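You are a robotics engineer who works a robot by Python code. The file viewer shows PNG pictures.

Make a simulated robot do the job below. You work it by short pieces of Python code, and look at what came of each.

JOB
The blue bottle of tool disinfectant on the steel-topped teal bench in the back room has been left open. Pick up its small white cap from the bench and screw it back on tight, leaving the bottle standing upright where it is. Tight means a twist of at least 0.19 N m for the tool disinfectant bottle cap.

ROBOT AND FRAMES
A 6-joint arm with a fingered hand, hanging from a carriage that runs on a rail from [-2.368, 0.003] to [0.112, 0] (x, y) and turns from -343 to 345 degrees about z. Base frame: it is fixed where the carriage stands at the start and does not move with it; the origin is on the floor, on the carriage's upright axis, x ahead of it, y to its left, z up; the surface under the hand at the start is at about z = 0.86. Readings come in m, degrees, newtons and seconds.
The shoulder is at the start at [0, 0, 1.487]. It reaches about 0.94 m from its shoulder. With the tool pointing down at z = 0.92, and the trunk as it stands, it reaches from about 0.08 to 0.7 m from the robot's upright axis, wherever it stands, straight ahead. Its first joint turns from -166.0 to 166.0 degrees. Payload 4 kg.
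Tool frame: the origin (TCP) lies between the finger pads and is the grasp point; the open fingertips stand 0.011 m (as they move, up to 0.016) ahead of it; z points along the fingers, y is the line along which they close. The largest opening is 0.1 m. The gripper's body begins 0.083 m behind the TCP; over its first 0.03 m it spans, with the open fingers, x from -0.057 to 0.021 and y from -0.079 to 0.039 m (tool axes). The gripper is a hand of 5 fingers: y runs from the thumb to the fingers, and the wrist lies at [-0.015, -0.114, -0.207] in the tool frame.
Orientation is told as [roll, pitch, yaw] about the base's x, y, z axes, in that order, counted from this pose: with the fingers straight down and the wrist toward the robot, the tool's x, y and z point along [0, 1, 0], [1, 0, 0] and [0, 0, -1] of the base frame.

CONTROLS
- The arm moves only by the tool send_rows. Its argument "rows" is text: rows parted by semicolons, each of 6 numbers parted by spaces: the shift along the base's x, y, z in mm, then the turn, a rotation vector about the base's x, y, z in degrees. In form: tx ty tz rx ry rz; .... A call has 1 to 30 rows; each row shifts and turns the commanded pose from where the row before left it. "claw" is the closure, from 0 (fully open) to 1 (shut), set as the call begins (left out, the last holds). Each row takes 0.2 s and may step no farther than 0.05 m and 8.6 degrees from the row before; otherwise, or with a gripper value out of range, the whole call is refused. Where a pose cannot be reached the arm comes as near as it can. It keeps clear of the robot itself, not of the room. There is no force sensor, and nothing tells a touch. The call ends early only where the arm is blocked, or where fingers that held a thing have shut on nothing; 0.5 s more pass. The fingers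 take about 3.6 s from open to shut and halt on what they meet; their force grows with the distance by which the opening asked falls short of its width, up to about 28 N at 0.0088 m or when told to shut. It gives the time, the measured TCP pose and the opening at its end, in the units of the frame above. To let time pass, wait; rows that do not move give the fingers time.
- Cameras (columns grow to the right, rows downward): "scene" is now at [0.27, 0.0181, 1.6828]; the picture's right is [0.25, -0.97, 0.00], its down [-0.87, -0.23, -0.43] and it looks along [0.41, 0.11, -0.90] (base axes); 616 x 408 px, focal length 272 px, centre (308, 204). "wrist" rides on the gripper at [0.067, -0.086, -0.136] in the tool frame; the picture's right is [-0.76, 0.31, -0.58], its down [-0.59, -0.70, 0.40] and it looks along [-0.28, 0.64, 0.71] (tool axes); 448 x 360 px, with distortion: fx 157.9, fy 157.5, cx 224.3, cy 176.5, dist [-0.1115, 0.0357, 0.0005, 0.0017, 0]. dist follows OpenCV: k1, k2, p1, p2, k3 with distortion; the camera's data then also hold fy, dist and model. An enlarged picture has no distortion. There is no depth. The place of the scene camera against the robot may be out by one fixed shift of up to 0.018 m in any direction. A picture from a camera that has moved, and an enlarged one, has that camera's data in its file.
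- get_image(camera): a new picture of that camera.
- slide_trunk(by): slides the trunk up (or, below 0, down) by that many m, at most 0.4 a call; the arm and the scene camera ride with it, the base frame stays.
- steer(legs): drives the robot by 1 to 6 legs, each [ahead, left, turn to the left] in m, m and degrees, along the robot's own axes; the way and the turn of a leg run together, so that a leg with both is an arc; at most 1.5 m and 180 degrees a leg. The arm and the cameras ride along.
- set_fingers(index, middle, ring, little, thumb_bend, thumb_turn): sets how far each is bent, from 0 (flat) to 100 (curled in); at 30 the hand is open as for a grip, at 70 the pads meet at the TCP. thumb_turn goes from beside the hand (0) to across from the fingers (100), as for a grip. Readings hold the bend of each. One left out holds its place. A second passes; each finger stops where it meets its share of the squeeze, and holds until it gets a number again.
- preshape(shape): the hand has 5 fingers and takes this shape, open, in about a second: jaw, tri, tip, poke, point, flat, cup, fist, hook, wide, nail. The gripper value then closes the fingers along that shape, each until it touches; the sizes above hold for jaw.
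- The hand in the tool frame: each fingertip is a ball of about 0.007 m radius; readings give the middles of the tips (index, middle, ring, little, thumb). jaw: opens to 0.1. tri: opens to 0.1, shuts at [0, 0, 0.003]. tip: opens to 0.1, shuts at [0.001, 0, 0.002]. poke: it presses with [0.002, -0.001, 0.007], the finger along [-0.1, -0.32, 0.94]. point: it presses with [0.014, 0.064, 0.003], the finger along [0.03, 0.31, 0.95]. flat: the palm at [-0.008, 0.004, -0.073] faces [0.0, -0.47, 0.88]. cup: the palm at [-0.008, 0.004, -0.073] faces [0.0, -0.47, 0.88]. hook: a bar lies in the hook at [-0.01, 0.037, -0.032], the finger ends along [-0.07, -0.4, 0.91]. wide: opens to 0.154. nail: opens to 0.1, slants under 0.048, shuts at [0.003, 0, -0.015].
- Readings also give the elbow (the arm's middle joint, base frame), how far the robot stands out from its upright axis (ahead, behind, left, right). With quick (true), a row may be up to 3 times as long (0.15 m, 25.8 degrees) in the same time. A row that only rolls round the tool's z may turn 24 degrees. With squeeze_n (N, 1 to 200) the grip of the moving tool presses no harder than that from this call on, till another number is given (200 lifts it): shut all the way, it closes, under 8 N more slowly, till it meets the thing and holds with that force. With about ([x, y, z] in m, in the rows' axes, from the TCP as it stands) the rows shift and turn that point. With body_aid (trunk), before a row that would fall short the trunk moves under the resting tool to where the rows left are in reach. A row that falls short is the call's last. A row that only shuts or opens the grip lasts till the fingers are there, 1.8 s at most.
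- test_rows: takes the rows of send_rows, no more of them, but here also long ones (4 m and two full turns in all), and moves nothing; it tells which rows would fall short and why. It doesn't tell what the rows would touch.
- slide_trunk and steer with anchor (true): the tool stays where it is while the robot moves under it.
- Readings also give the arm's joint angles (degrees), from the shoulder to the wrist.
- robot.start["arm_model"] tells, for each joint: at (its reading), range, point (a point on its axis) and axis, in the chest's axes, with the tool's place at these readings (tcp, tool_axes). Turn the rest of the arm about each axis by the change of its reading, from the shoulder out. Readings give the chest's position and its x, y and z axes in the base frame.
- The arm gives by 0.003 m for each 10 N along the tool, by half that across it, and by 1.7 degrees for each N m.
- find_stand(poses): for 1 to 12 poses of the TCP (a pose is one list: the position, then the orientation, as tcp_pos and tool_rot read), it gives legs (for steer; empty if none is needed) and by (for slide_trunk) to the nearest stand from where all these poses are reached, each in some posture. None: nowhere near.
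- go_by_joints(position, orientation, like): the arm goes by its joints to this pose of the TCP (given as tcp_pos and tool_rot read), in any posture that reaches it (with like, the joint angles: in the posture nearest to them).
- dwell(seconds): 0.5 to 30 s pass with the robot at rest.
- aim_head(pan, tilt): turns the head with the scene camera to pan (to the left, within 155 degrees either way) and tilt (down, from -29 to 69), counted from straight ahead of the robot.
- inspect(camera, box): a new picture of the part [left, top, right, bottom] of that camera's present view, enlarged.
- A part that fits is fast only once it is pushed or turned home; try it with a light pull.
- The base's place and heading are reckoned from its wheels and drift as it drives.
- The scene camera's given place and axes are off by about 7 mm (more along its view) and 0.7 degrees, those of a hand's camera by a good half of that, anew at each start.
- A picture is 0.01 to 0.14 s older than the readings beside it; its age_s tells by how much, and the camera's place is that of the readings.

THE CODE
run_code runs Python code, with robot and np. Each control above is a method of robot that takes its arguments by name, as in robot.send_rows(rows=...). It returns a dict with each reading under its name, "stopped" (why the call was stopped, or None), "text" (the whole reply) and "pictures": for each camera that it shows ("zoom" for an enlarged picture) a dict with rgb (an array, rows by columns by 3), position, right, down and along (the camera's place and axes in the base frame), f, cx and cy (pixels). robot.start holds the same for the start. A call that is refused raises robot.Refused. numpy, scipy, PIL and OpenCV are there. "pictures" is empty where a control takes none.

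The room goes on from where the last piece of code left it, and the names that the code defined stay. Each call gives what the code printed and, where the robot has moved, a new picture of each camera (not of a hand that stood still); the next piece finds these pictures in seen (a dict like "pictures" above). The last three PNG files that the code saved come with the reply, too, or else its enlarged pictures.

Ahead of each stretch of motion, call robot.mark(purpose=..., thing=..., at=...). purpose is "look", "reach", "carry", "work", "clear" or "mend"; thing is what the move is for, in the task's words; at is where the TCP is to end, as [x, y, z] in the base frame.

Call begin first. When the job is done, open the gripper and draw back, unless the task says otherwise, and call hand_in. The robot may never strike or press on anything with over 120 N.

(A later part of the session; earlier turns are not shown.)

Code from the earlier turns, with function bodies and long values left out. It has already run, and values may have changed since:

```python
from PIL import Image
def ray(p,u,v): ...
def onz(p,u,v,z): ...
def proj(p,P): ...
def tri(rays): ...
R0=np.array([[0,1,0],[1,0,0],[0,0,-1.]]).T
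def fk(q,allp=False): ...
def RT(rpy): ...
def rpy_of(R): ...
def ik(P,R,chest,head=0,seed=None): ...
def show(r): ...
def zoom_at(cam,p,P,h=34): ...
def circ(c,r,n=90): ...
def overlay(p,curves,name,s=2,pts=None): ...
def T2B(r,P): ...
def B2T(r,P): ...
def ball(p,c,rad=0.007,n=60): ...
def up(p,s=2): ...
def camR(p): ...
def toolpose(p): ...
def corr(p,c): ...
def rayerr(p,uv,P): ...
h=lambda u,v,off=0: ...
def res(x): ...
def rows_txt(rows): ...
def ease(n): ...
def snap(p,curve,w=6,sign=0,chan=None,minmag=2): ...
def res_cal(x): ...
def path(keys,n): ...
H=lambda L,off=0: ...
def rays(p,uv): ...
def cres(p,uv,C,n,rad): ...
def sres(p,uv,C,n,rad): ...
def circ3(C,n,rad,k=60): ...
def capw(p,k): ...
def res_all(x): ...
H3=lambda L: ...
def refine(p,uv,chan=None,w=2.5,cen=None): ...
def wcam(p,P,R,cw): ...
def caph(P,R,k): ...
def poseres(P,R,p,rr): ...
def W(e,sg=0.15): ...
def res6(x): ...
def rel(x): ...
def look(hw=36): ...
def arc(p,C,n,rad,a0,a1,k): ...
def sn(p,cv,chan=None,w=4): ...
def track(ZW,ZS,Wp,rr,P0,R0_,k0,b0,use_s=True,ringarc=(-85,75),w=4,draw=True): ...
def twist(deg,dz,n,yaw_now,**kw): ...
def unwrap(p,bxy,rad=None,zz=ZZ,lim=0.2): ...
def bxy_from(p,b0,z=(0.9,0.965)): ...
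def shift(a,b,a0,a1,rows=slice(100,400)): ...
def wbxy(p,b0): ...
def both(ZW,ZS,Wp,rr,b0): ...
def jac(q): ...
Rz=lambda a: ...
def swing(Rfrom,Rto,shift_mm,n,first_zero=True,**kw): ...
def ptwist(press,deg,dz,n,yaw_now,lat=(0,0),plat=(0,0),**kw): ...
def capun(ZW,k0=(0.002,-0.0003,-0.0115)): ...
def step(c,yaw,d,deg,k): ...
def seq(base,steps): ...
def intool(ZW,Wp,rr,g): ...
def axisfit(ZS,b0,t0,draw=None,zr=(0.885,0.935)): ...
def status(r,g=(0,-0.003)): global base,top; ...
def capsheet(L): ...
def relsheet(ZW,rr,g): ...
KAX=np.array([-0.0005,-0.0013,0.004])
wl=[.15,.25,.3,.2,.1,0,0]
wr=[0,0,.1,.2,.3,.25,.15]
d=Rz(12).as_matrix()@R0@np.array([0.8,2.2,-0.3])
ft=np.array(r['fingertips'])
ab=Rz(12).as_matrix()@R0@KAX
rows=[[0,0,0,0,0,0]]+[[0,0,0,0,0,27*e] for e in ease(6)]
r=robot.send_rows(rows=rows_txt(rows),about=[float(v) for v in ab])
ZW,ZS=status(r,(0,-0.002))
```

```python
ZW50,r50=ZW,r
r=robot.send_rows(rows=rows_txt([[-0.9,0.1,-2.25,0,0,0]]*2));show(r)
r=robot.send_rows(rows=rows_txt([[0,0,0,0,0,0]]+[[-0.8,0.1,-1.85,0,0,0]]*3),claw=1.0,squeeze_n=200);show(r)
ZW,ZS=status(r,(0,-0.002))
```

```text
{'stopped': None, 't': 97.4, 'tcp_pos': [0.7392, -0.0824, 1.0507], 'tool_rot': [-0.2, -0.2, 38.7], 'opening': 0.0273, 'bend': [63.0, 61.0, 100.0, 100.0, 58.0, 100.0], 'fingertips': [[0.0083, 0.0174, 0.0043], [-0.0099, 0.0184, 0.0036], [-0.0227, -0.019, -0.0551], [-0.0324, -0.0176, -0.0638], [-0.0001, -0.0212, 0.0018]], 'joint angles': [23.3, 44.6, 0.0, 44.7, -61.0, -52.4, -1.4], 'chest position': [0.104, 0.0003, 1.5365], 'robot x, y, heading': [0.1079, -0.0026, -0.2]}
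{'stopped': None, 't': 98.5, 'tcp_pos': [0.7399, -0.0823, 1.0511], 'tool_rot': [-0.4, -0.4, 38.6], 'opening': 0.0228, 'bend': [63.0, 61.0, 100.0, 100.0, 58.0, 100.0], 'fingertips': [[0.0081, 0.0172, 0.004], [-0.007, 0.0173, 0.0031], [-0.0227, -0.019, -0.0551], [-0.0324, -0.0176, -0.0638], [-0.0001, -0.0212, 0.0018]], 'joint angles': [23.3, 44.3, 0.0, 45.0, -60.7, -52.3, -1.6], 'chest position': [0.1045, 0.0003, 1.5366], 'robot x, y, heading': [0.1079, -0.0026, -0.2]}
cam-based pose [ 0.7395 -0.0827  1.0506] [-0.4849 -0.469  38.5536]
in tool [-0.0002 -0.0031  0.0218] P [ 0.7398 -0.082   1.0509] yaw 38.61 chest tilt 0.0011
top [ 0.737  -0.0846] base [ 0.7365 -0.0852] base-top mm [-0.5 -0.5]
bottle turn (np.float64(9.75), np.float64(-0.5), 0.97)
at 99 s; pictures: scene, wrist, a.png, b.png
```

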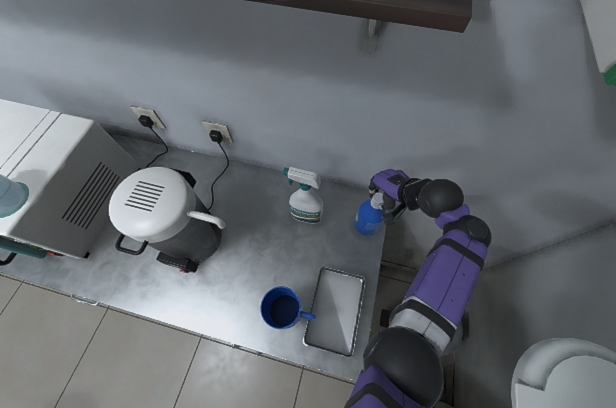

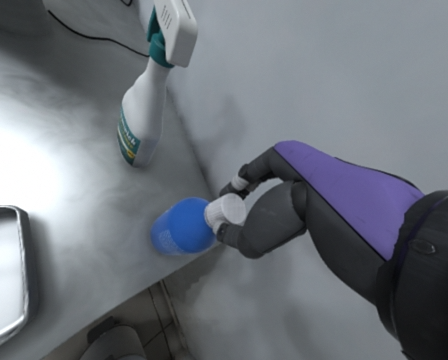

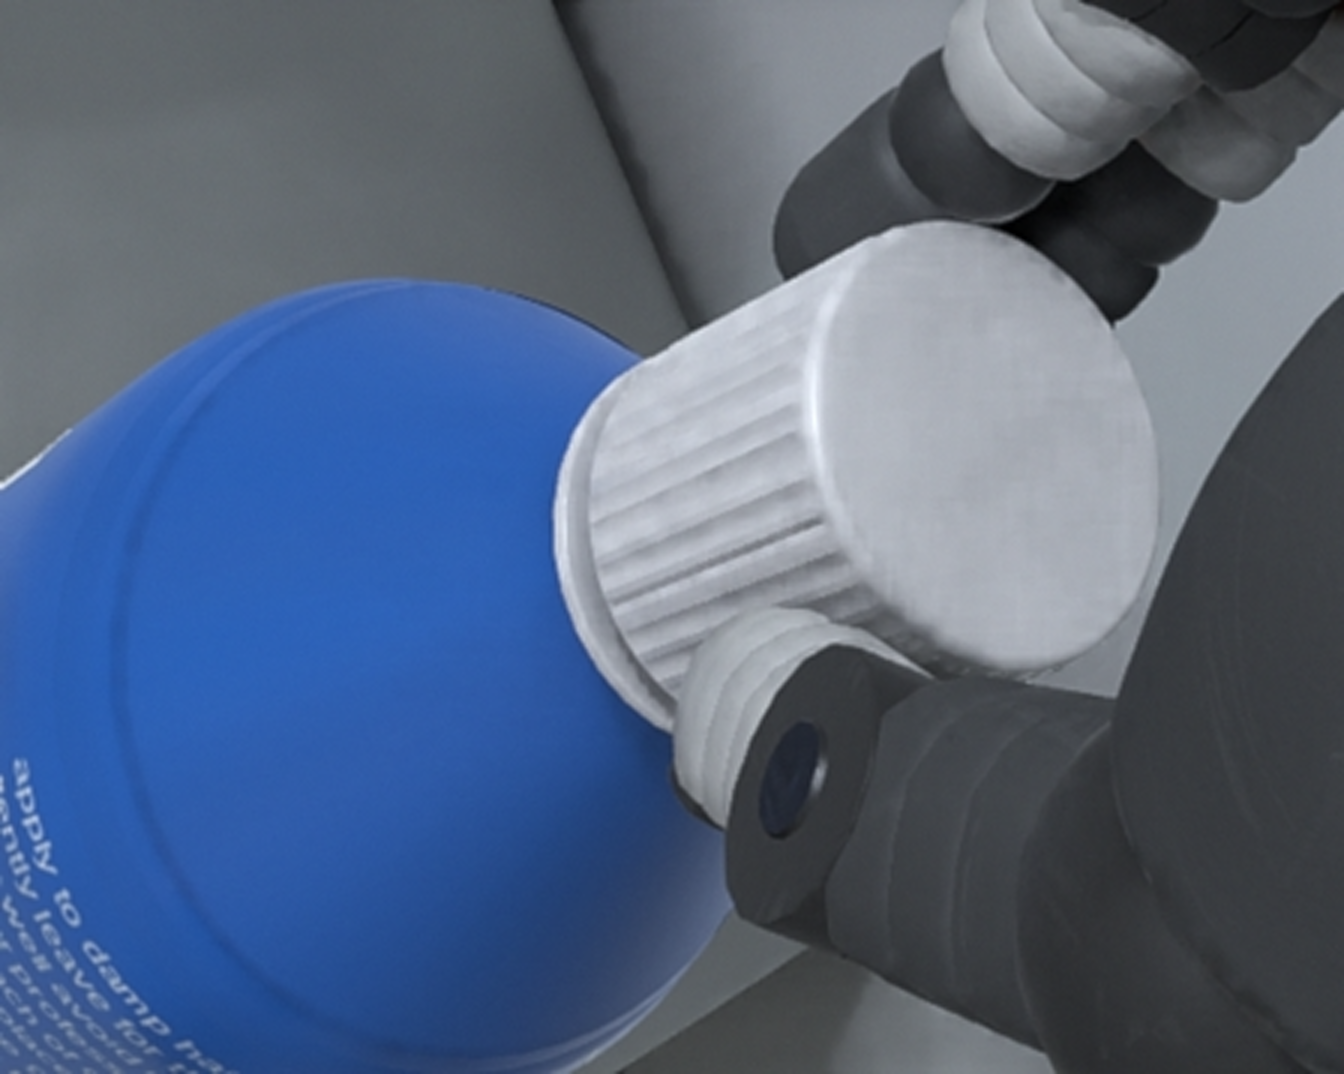

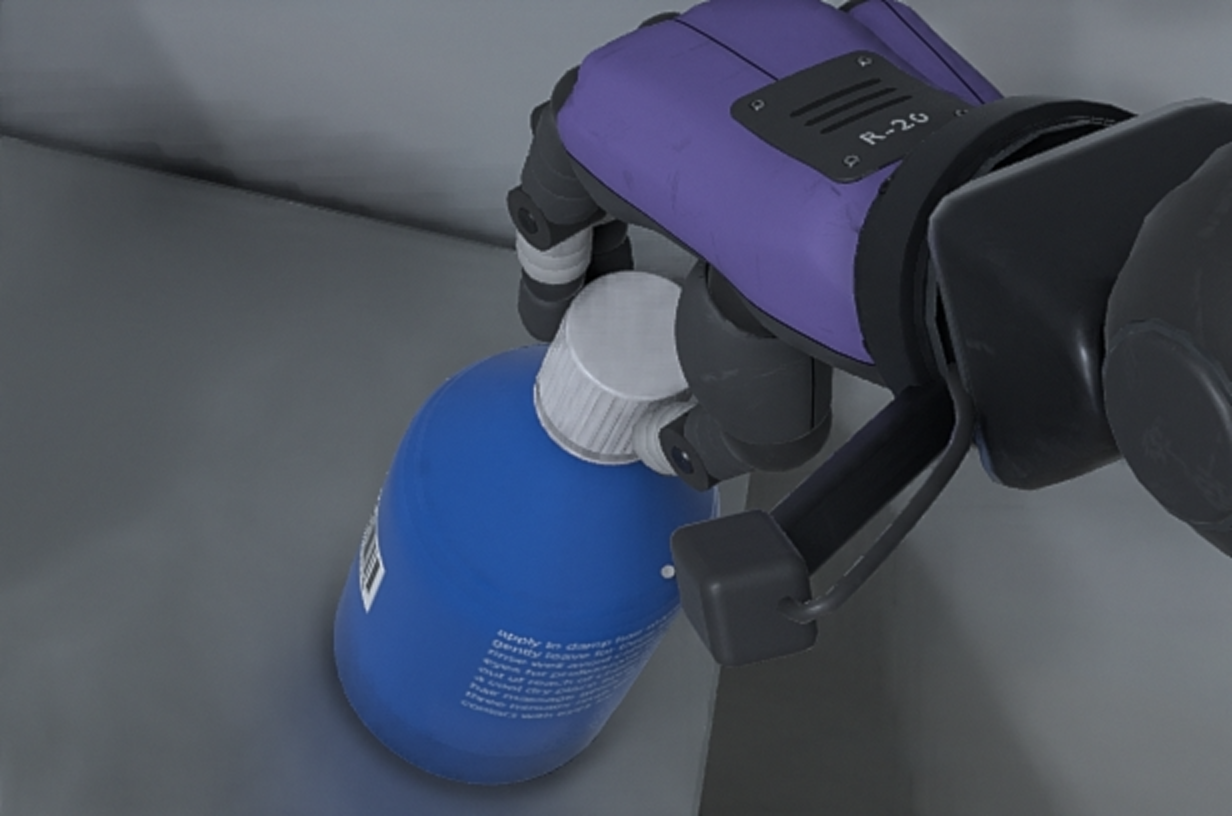

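```python
ZW51,r51=ZW,r
r=robot.set_fingers(thumb_turn=98);show(r)
ZW,ZS=status(r,(0,-0.002))
```

```text
{'stopped': None, 't': 99.4, 'tcp_pos': [0.7376, -0.0829, 1.0497], 'tool_rot': [-0.3, -0.1, 39.0], 'opening': 0.0238, 'bend': [62.0, 65.0, 100.0, 100.0, 58.0, 96.0], 'fingertips': [[0.0086, 0.0185, 0.004], [-0.0095, 0.0149, 0.0014], [-0.0227, -0.019, -0.0551], [-0.0324, -0.0176, -0.0638], [0.0092, -0.0209, 0.0023]], 'joint angles': [23.4, 44.6, 0.0, 44.4, -61.0, -52.4, -1.9], 'chest position': [0.1042, 0.0002, 1.5365], 'robot x, y, heading': [0.1078, -0.0026, -0.2]}
cam-based pose [ 0.7374 -0.0821  1.0493] [-0.3051 -0.147  39.0833]
in tool [ 0.     -0.002   0.0208] P [ 0.7378 -0.0823  1.0498] yaw 39.07 chest tilt 0.0007
top [ 0.7323 -0.0832] base [ 0.7318 -0.0839] base-top mm [-0.5 -0.7]
bottle turn (np.float64(-4.5), np.float64(-0.25), 0.97)
at 99 s; pictures: scene, wrist, a.png, b.png
```

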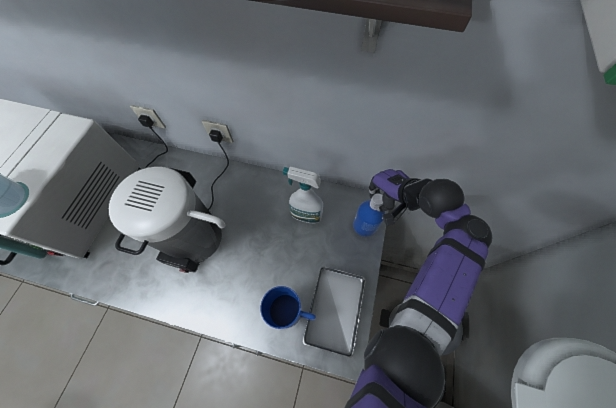

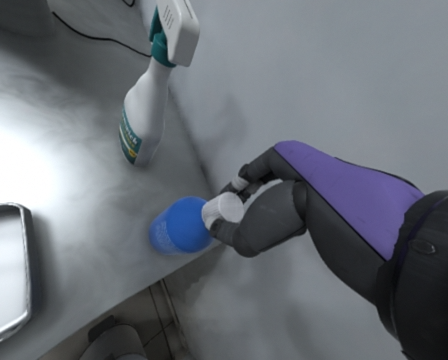

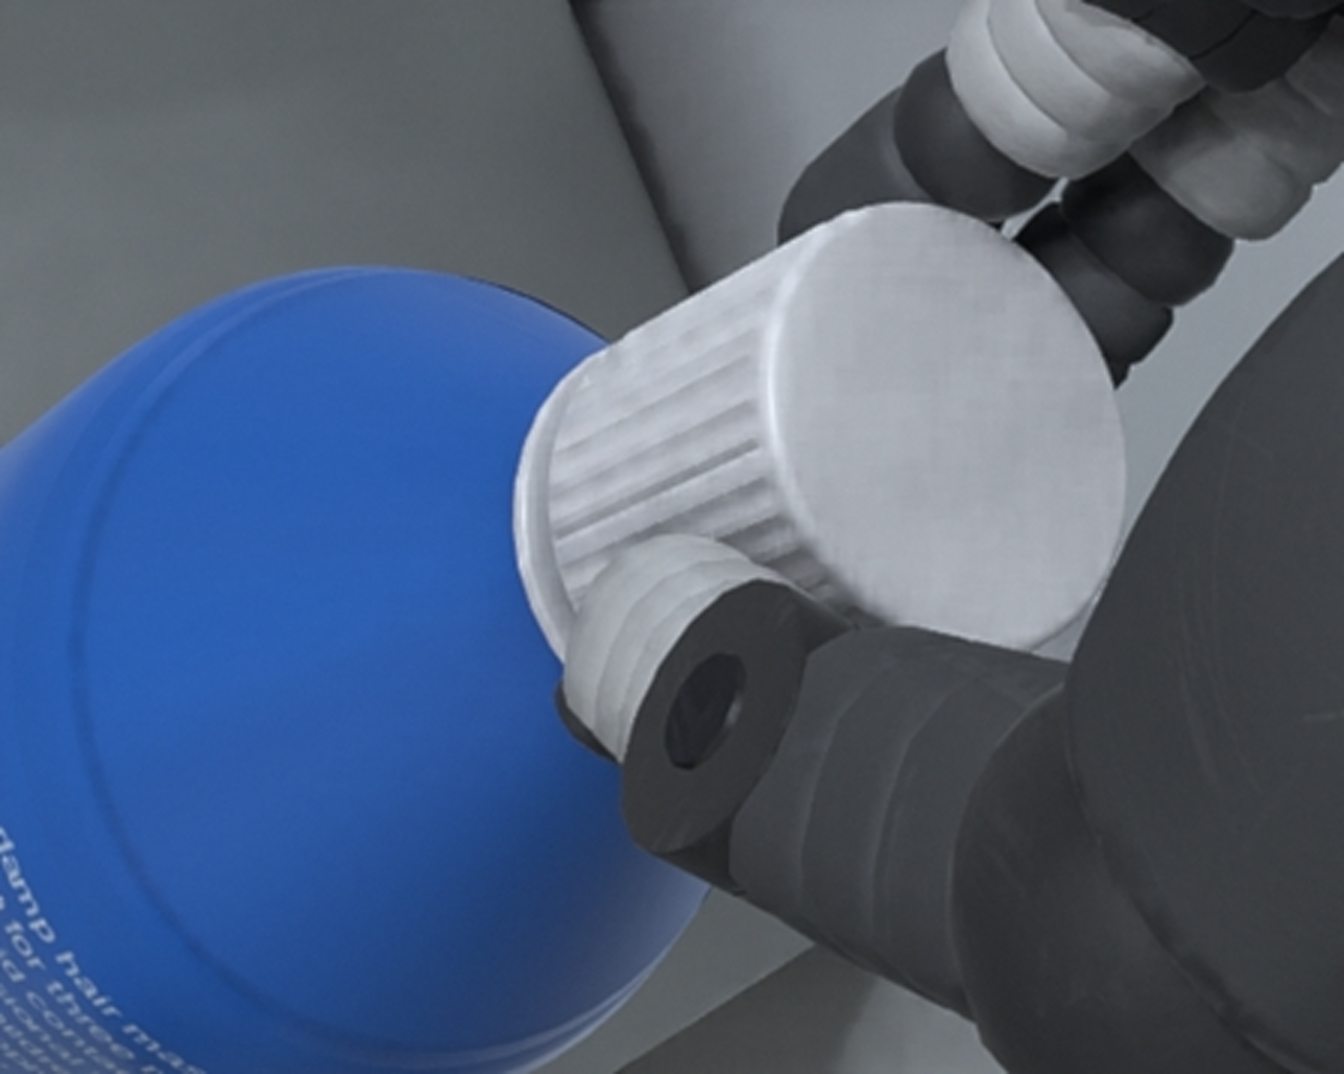

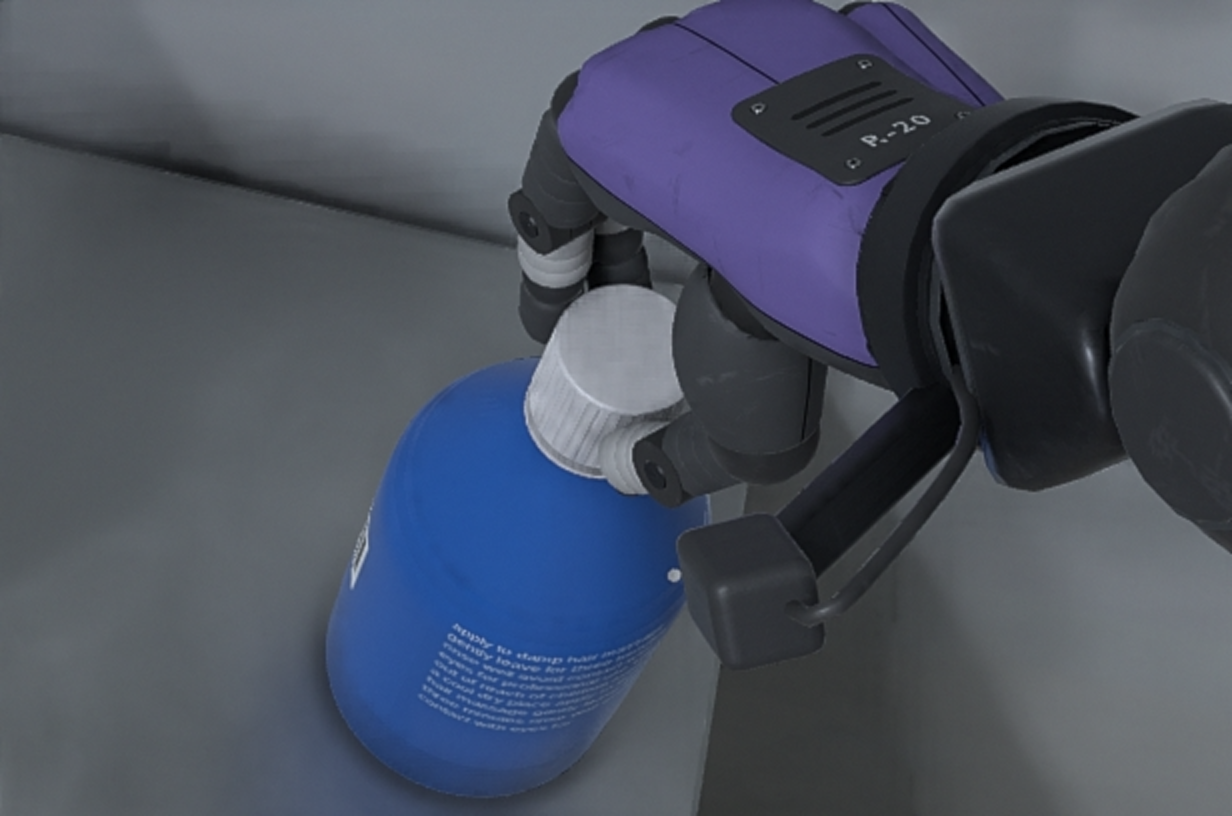

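```python
ZW52,r52=ZW,r
Wp=robot.get_image(camera='wrist')['pictures']['wrist']
print(intool(ZW,Wp,r,(0.003,-0.004))[0])
r=robot.send_rows(rows=rows_txt([[-1.35,0.15,-3.0,0,0,0]]*4));show(r)
ZW,ZS=status(r,(0.003,-0.004))
```

```text
[ 0.0036 -0.0045  0.0207]
{'stopped': None, 't': 100.6, 'tcp_pos': [0.7365, -0.0824, 1.0477], 'tool_rot': [-0.7, -0.8, 39.1], 'opening': 0.0234, 'bend': [62.0, 65.0, 100.0, 100.0, 58.0, 96.0], 'fingertips': [[0.0086, 0.0185, 0.004], [-0.0095, 0.0149, 0.0014], [-0.0227, -0.019, -0.0551], [-0.0324, -0.0176, -0.0638], [0.0096, -0.0203, 0.0025]], 'joint angles': [23.7, 43.6, 0.0, 45.6, -61.1, -51.9, -2.2], 'chest position': [0.1035, 0.0003, 1.5366], 'robot x, y, heading': [0.1079, -0.0026, -0.2]}
cam-based pose [ 0.7385 -0.0825  1.0474] [-0.7253 -0.9359 39.074 ]
in tool [ 0.0032 -0.0045  0.0184] P [ 0.7368 -0.0825  1.0476] yaw 39.11 chest tilt 0.0021
top [ 0.7323 -0.0833] base [ 0.7318 -0.084 ] base-top mm [-0.5 -0.7]
bottle turn (np.float64(-5.0), np.float64(-0.25), 0.97)
at 101 s; pictures: scene, wrist, a.png, b.png
```

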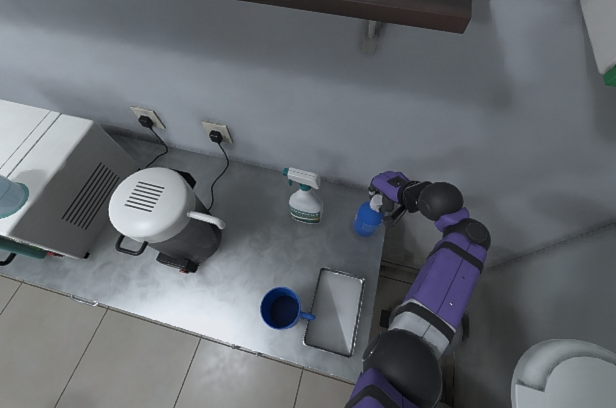

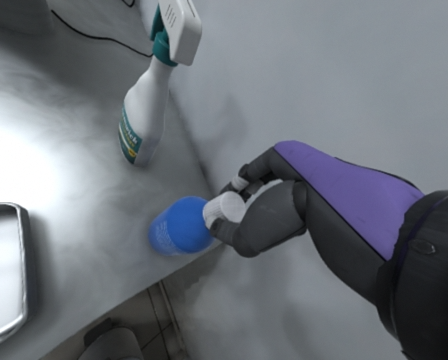

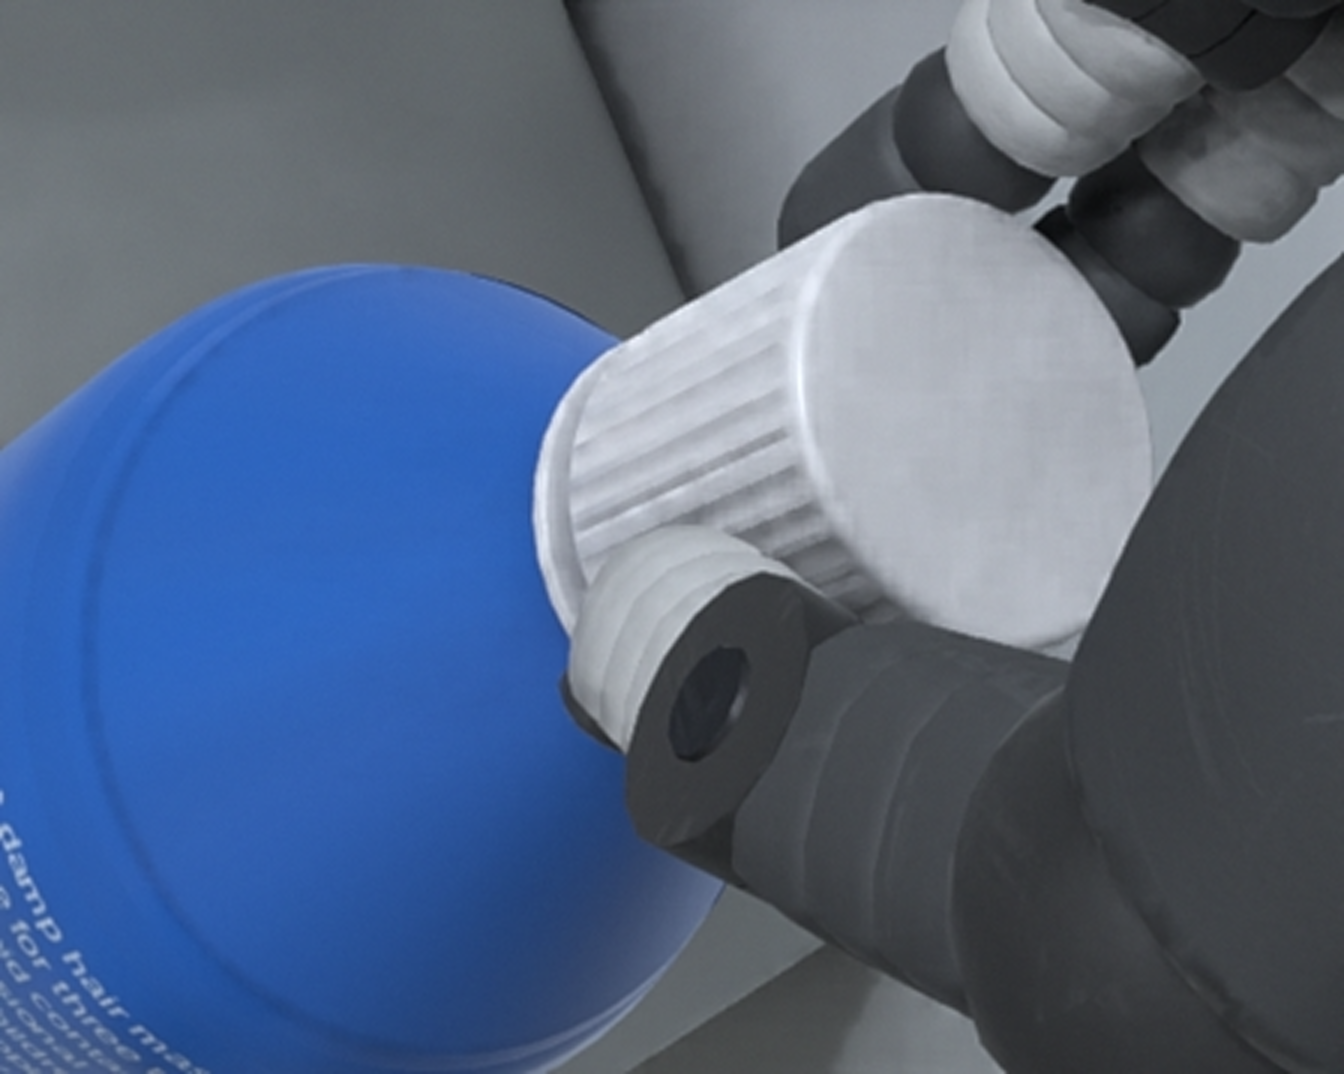

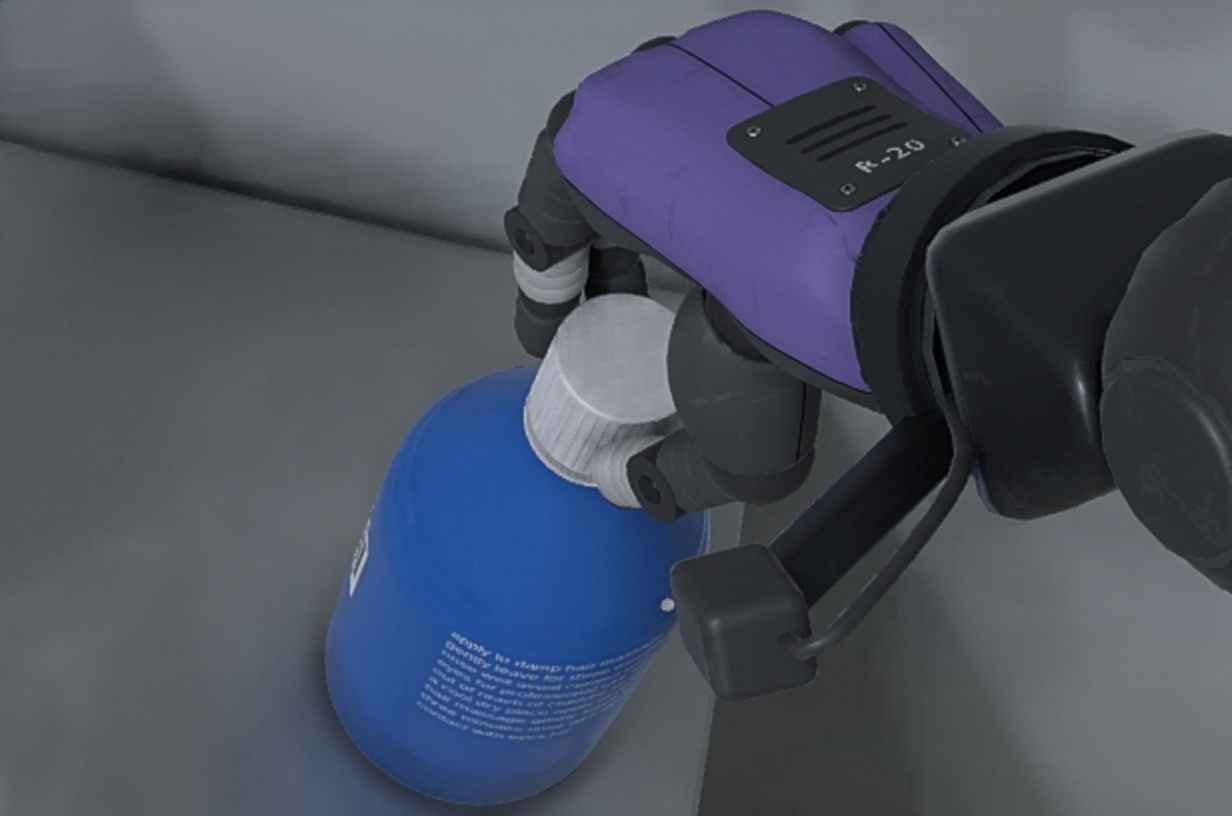

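```python
ZW53,r53=ZW,r
KAX=np.array([0.0032,-0.0026,0.004])
r=ptwist(0,-9,-3.0,5,39,lat=(-0.9,0.1))
ZW,ZS=status(r,(0.003,-0.004))
Image.fromarray(np.vstack([relsheet(Z,q,gg) for Z,q,gg in [(ZW50,r50,(0,-.002)),(ZW51,r51,(0,-.002)),(ZW52,r52,(.003,-.004)),(ZW53,r53,(.003,-.004)),(ZW,r,(.003,-.004))]])).save('c.png')
```

```text
{'stopped': None, 't': 101.9, 'tcp_pos': [0.7367, -0.0827, 1.0453], 'tool_rot': [-0.8, -0.8, 30.5], 'opening': 0.0232, 'bend': [62.0, 65.0, 100.0, 100.0, 58.0, 97.0], 'fingertips': [[0.0082, 0.0171, 0.0037], [-0.0095, 0.0149, 0.0014], [-0.0227, -0.019, -0.0551], [-0.0324, -0.0176, -0.0638], [0.008, -0.0208, 0.0017]], 'joint angles': [22.5, 38.5, 0.0, 55.0, -56.1, -54.4, 3.8], 'chest position': [0.1035, 0.0001, 1.5365], 'robot x, y, heading': [0.1079, -0.0026, -0.2]}
cam-based pose [ 0.7367 -0.083   1.0444] [-0.6272 -0.7875 30.5522]
in tool [ 0.003  -0.004   0.0159] P [ 0.7363 -0.0826  1.045 ] yaw 30.53 chest tilt 0.0021
top [ 0.7322 -0.0831] base [ 0.7318 -0.0838] base-top mm [-0.4 -0.7]
bottle turn (np.float64(-5.25), np.float64(-0.5), 0.97)
at 102 s; pictures: scene, wrist, a.png, b.png, c.png
```

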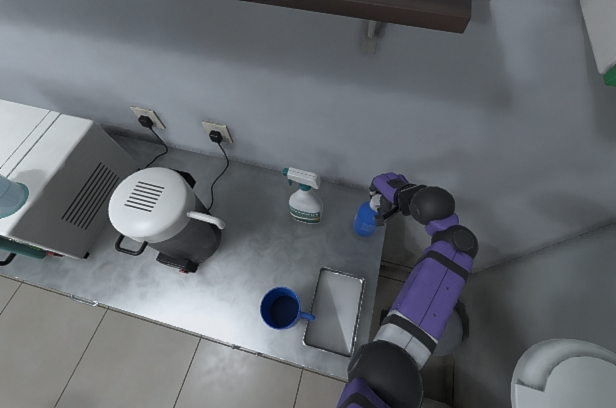

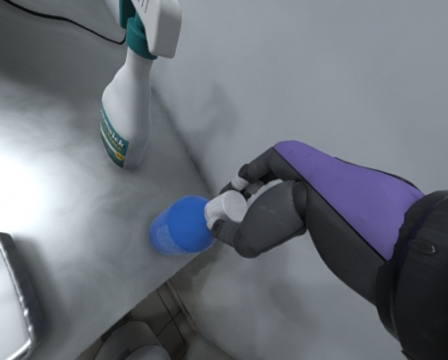

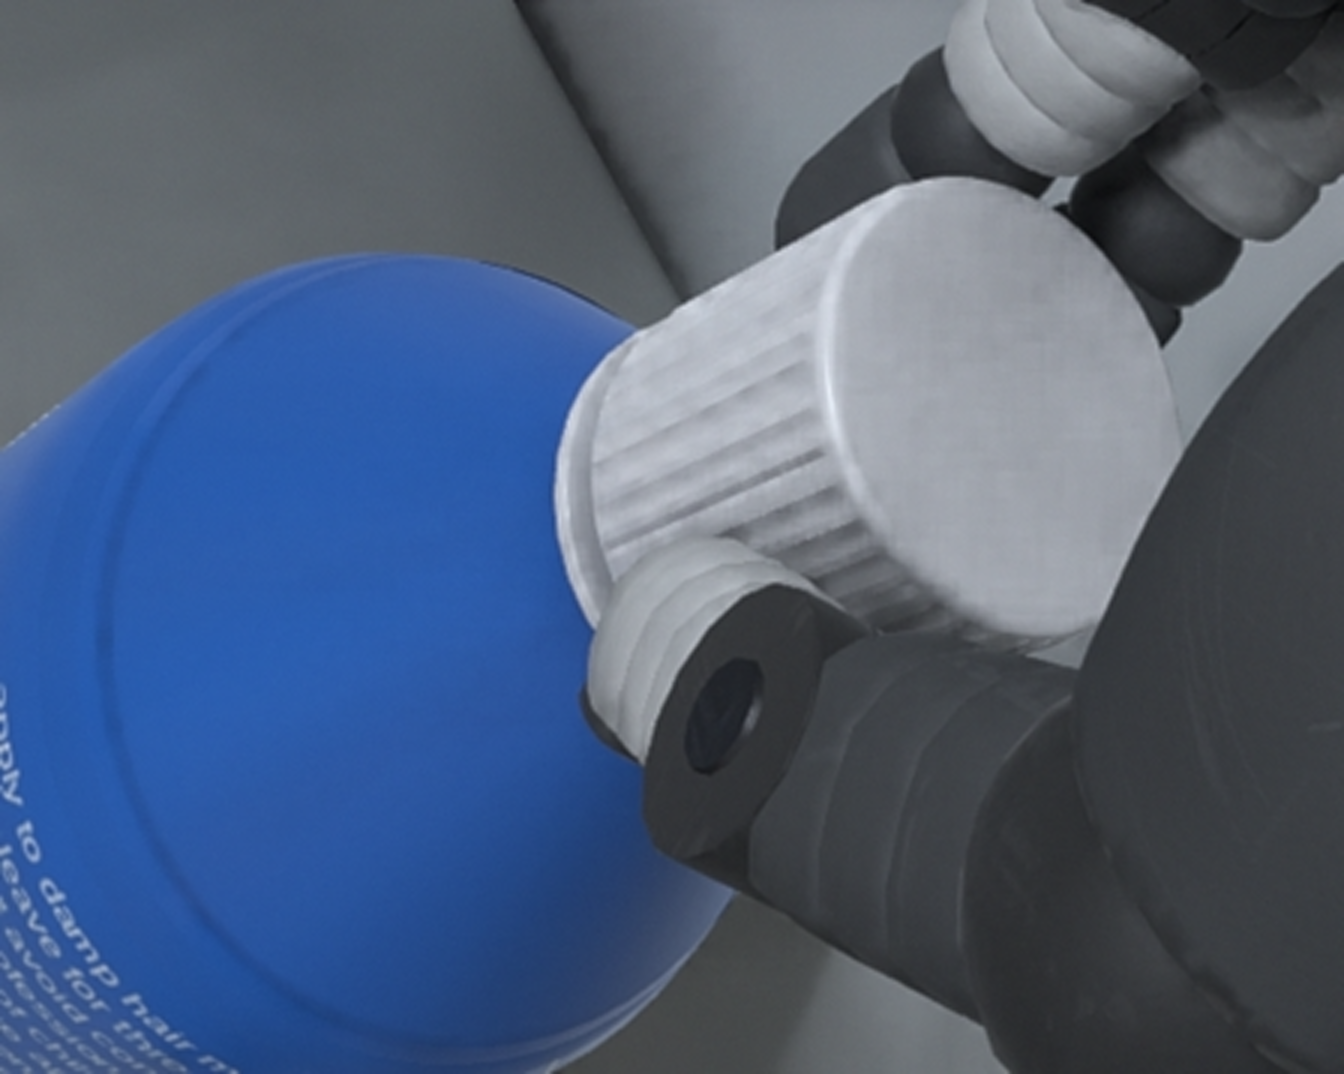

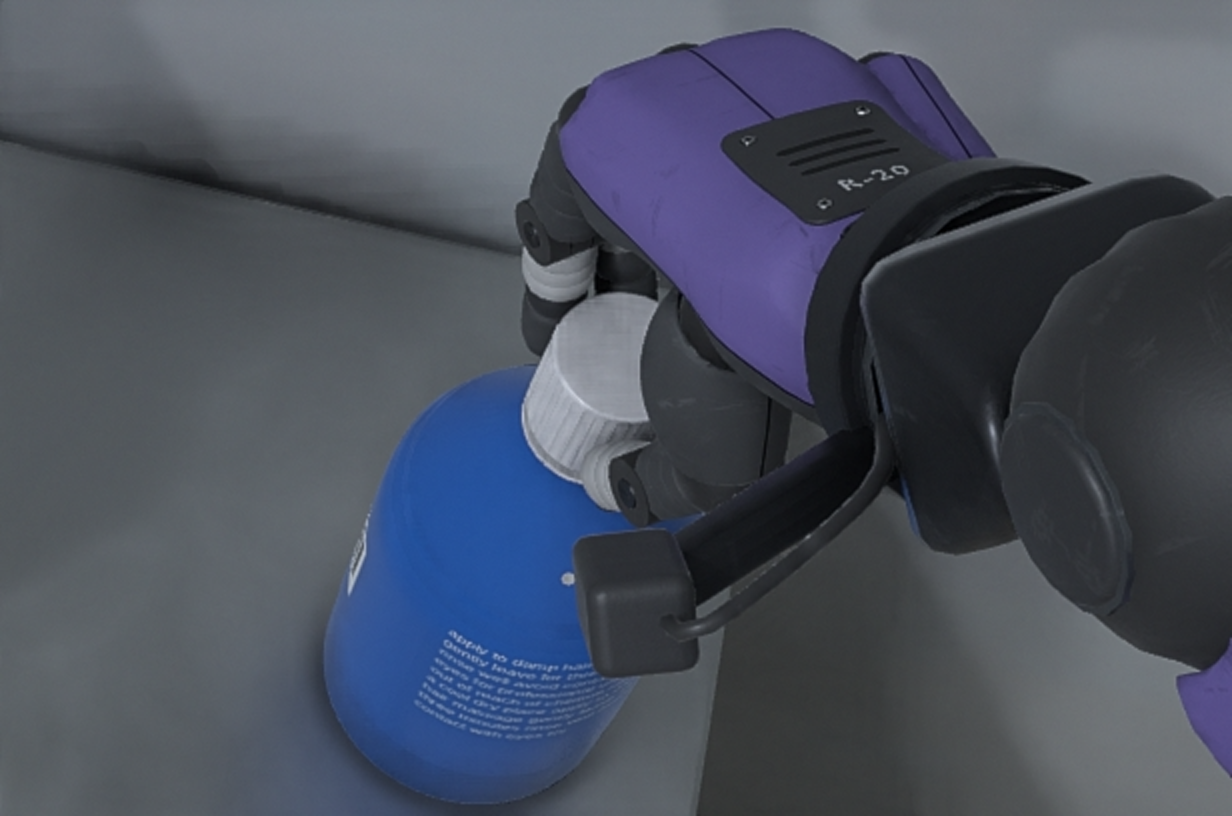

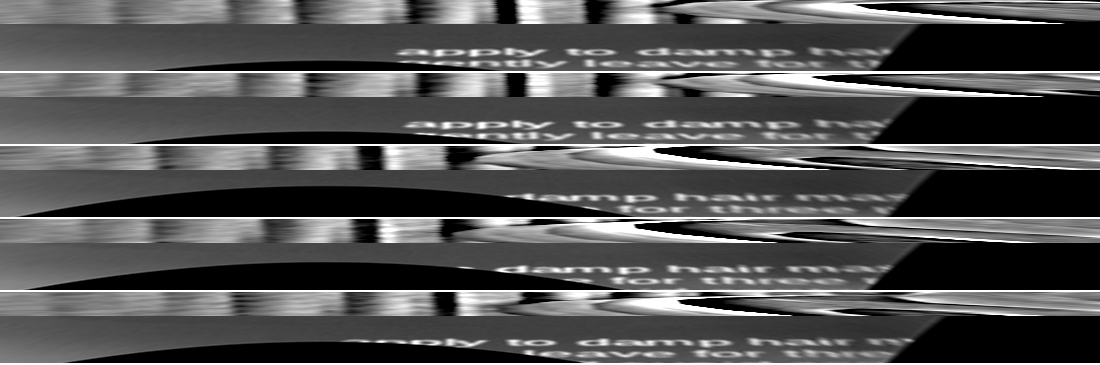

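```python
ZW54,r54=ZW,r
KAX=np.array([0.003,-0.0021,0.004])
r=ptwist(0,-11,-1.0,5,30,lat=(0,0))
ZW,ZS=status(r,(0.003,-0.004))
Image.fromarray(np.vstack([relsheet(Z,q,gg) for Z,q,gg in [(ZW50,r50,(0,-.002)),(ZW53,r53,(.003,-.004)),(ZW54,r54,(.003,-.004)),(ZW,r,(.003,-.004))]])).save('c.png')
```

```text
{'stopped': None, 't': 103.1, 'tcp_pos': [0.7345, -0.0828, 1.0444], 'tool_rot': [-0.4, -0.8, 19.4], 'opening': 0.0234, 'bend': [62.0, 63.0, 100.0, 100.0, 57.0, 99.0], 'fingertips': [[0.0096, 0.0174, 0.0041], [-0.0094, 0.0162, 0.0032], [-0.0227, -0.019, -0.0551], [-0.0324, -0.0176, -0.0638], [0.0045, -0.0206, 0.0014]], 'joint angles': [20.4, 33.1, 0.0, 64.5, -46.8, -57.8, 8.5], 'chest position': [0.1033, 0.0004, 1.5365], 'robot x, y, heading': [0.1079, -0.0026, -0.2]}
cam-based pose [ 0.7359 -0.0825  1.045 ] [-0.4353 -0.9433 19.4159]
in tool [ 0.0014 -0.0031  0.0156] P [ 0.7351 -0.0826  1.0446] yaw 19.41 chest tilt 0.0019
top [ 0.7328 -0.0834] base [ 0.7324 -0.084 ] base-top mm [-0.4 -0.6]
bottle turn (np.float64(-7.5), np.float64(-0.25), 0.97)
at 103 s; pictures: scene, wrist, a.png, b.png, c.png
```

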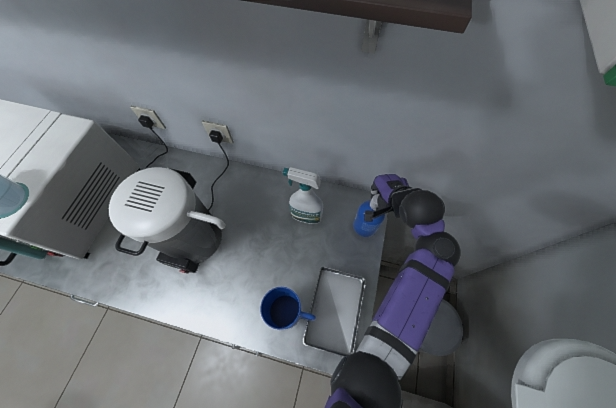

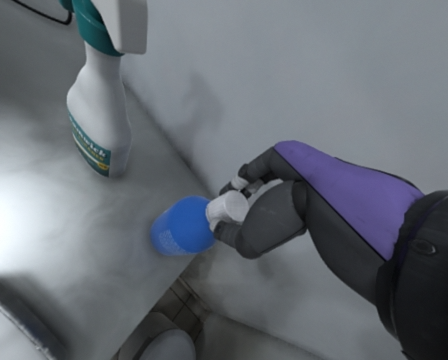

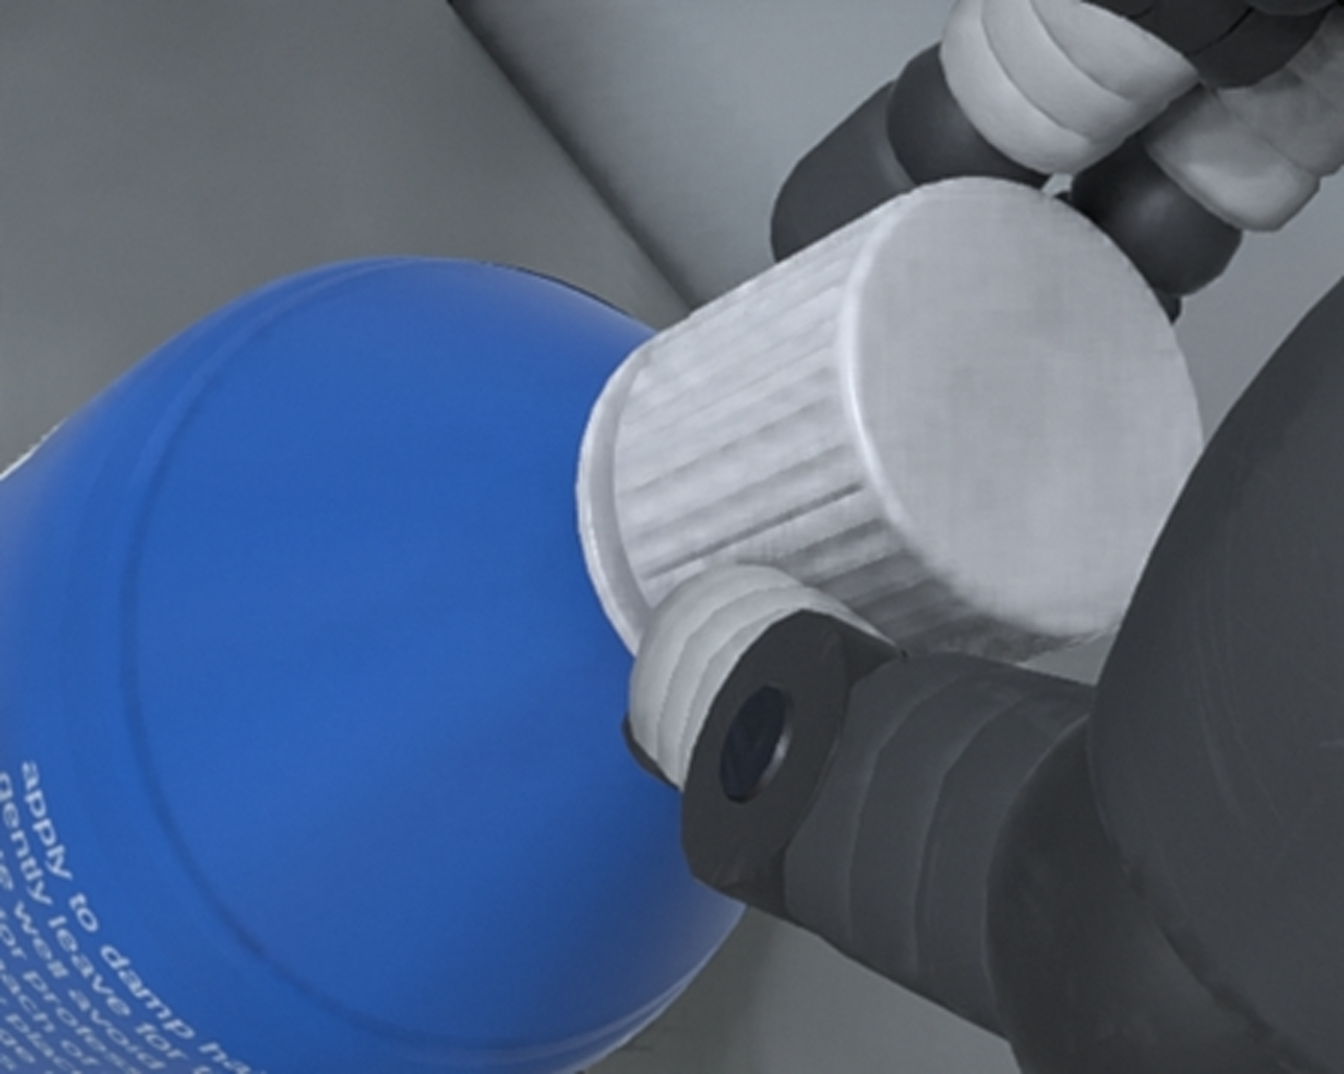

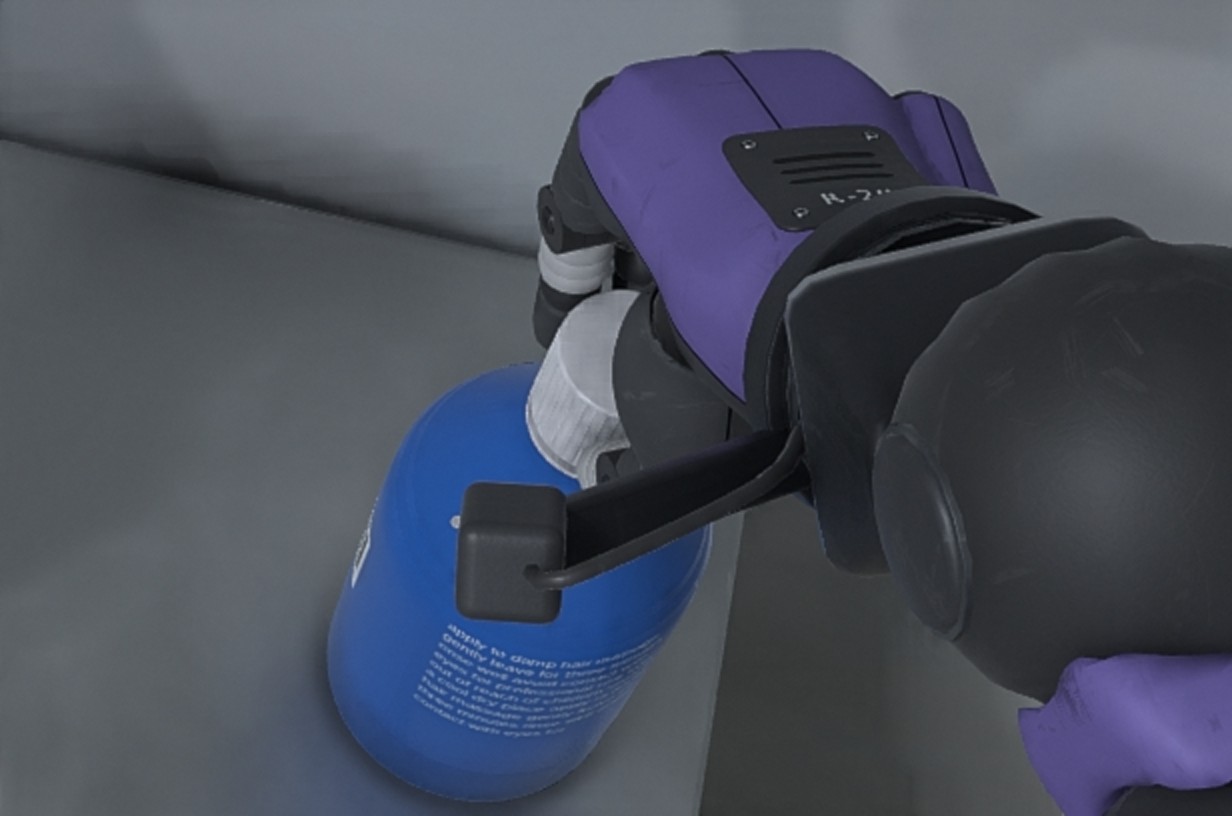

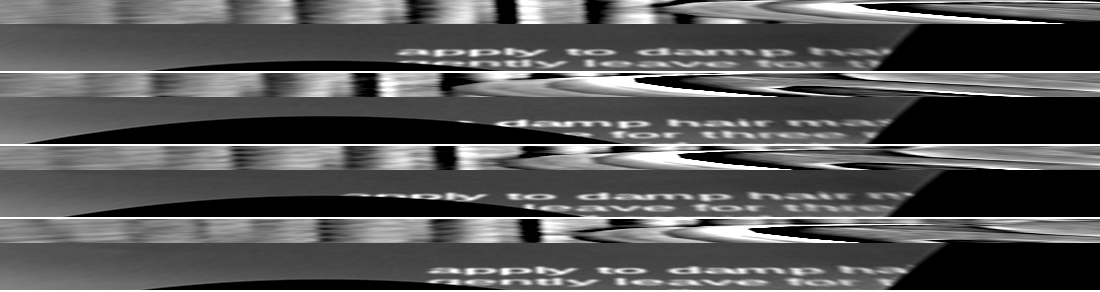

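```python
ZW55,r55=ZW,r
KAX=np.array([0.001,-0.0012,0.004])
r=ptwist(0,-9,-4.5,5,19,lat=(-1.6,0.2))
ZW,ZS=status(r,(0.001,-0.003))
Image.fromarray(np.vstack([relsheet(Z,q,gg) for Z,q,gg in [(ZW50,r50,(0,-.002)),(ZW54,r54,(.003,-.004)),(ZW55,r55,(.001,-.003)),(ZW,r,(.001,-.003))]])).save('c.png')
```

```text
{'stopped': None, 't': 104.6, 'tcp_pos': [0.7358, -0.0833, 1.0424], 'tool_rot': [-0.6, -1.2, 10.5], 'opening': 0.0234, 'bend': [62.0, 63.0, 100.0, 100.0, 57.0, 99.0], 'fingertips': [[0.0086, 0.0174, 0.0041], [-0.0094, 0.0162, 0.0032], [-0.0227, -0.019, -0.0551], [-0.0324, -0.0176, -0.0638], [0.0037, -0.0204, 0.0014]], 'joint angles': [17.6, 29.1, 0.0, 70.5, -34.8, -60.0, 8.0], 'chest position': [0.1036, 0.0003, 1.5366], 'robot x, y, heading': [0.1079, -0.0026, -0.2]}
cam-based pose [ 0.738  -0.0841  1.0419] [-0.5845 -1.3421 10.4875]
in tool [ 0.0014 -0.0033  0.0132] P [ 0.7365 -0.0833  1.0423] yaw 10.51 chest tilt 0.0024
top [ 0.7344 -0.084 ] base [ 0.7338 -0.0847] base-top mm [-0.6 -0.7]
bottle turn (np.float64(-11.5), np.float64(0.0), 0.96)
at 105 s; pictures: scene, wrist, a.png, b.png, c.png
```

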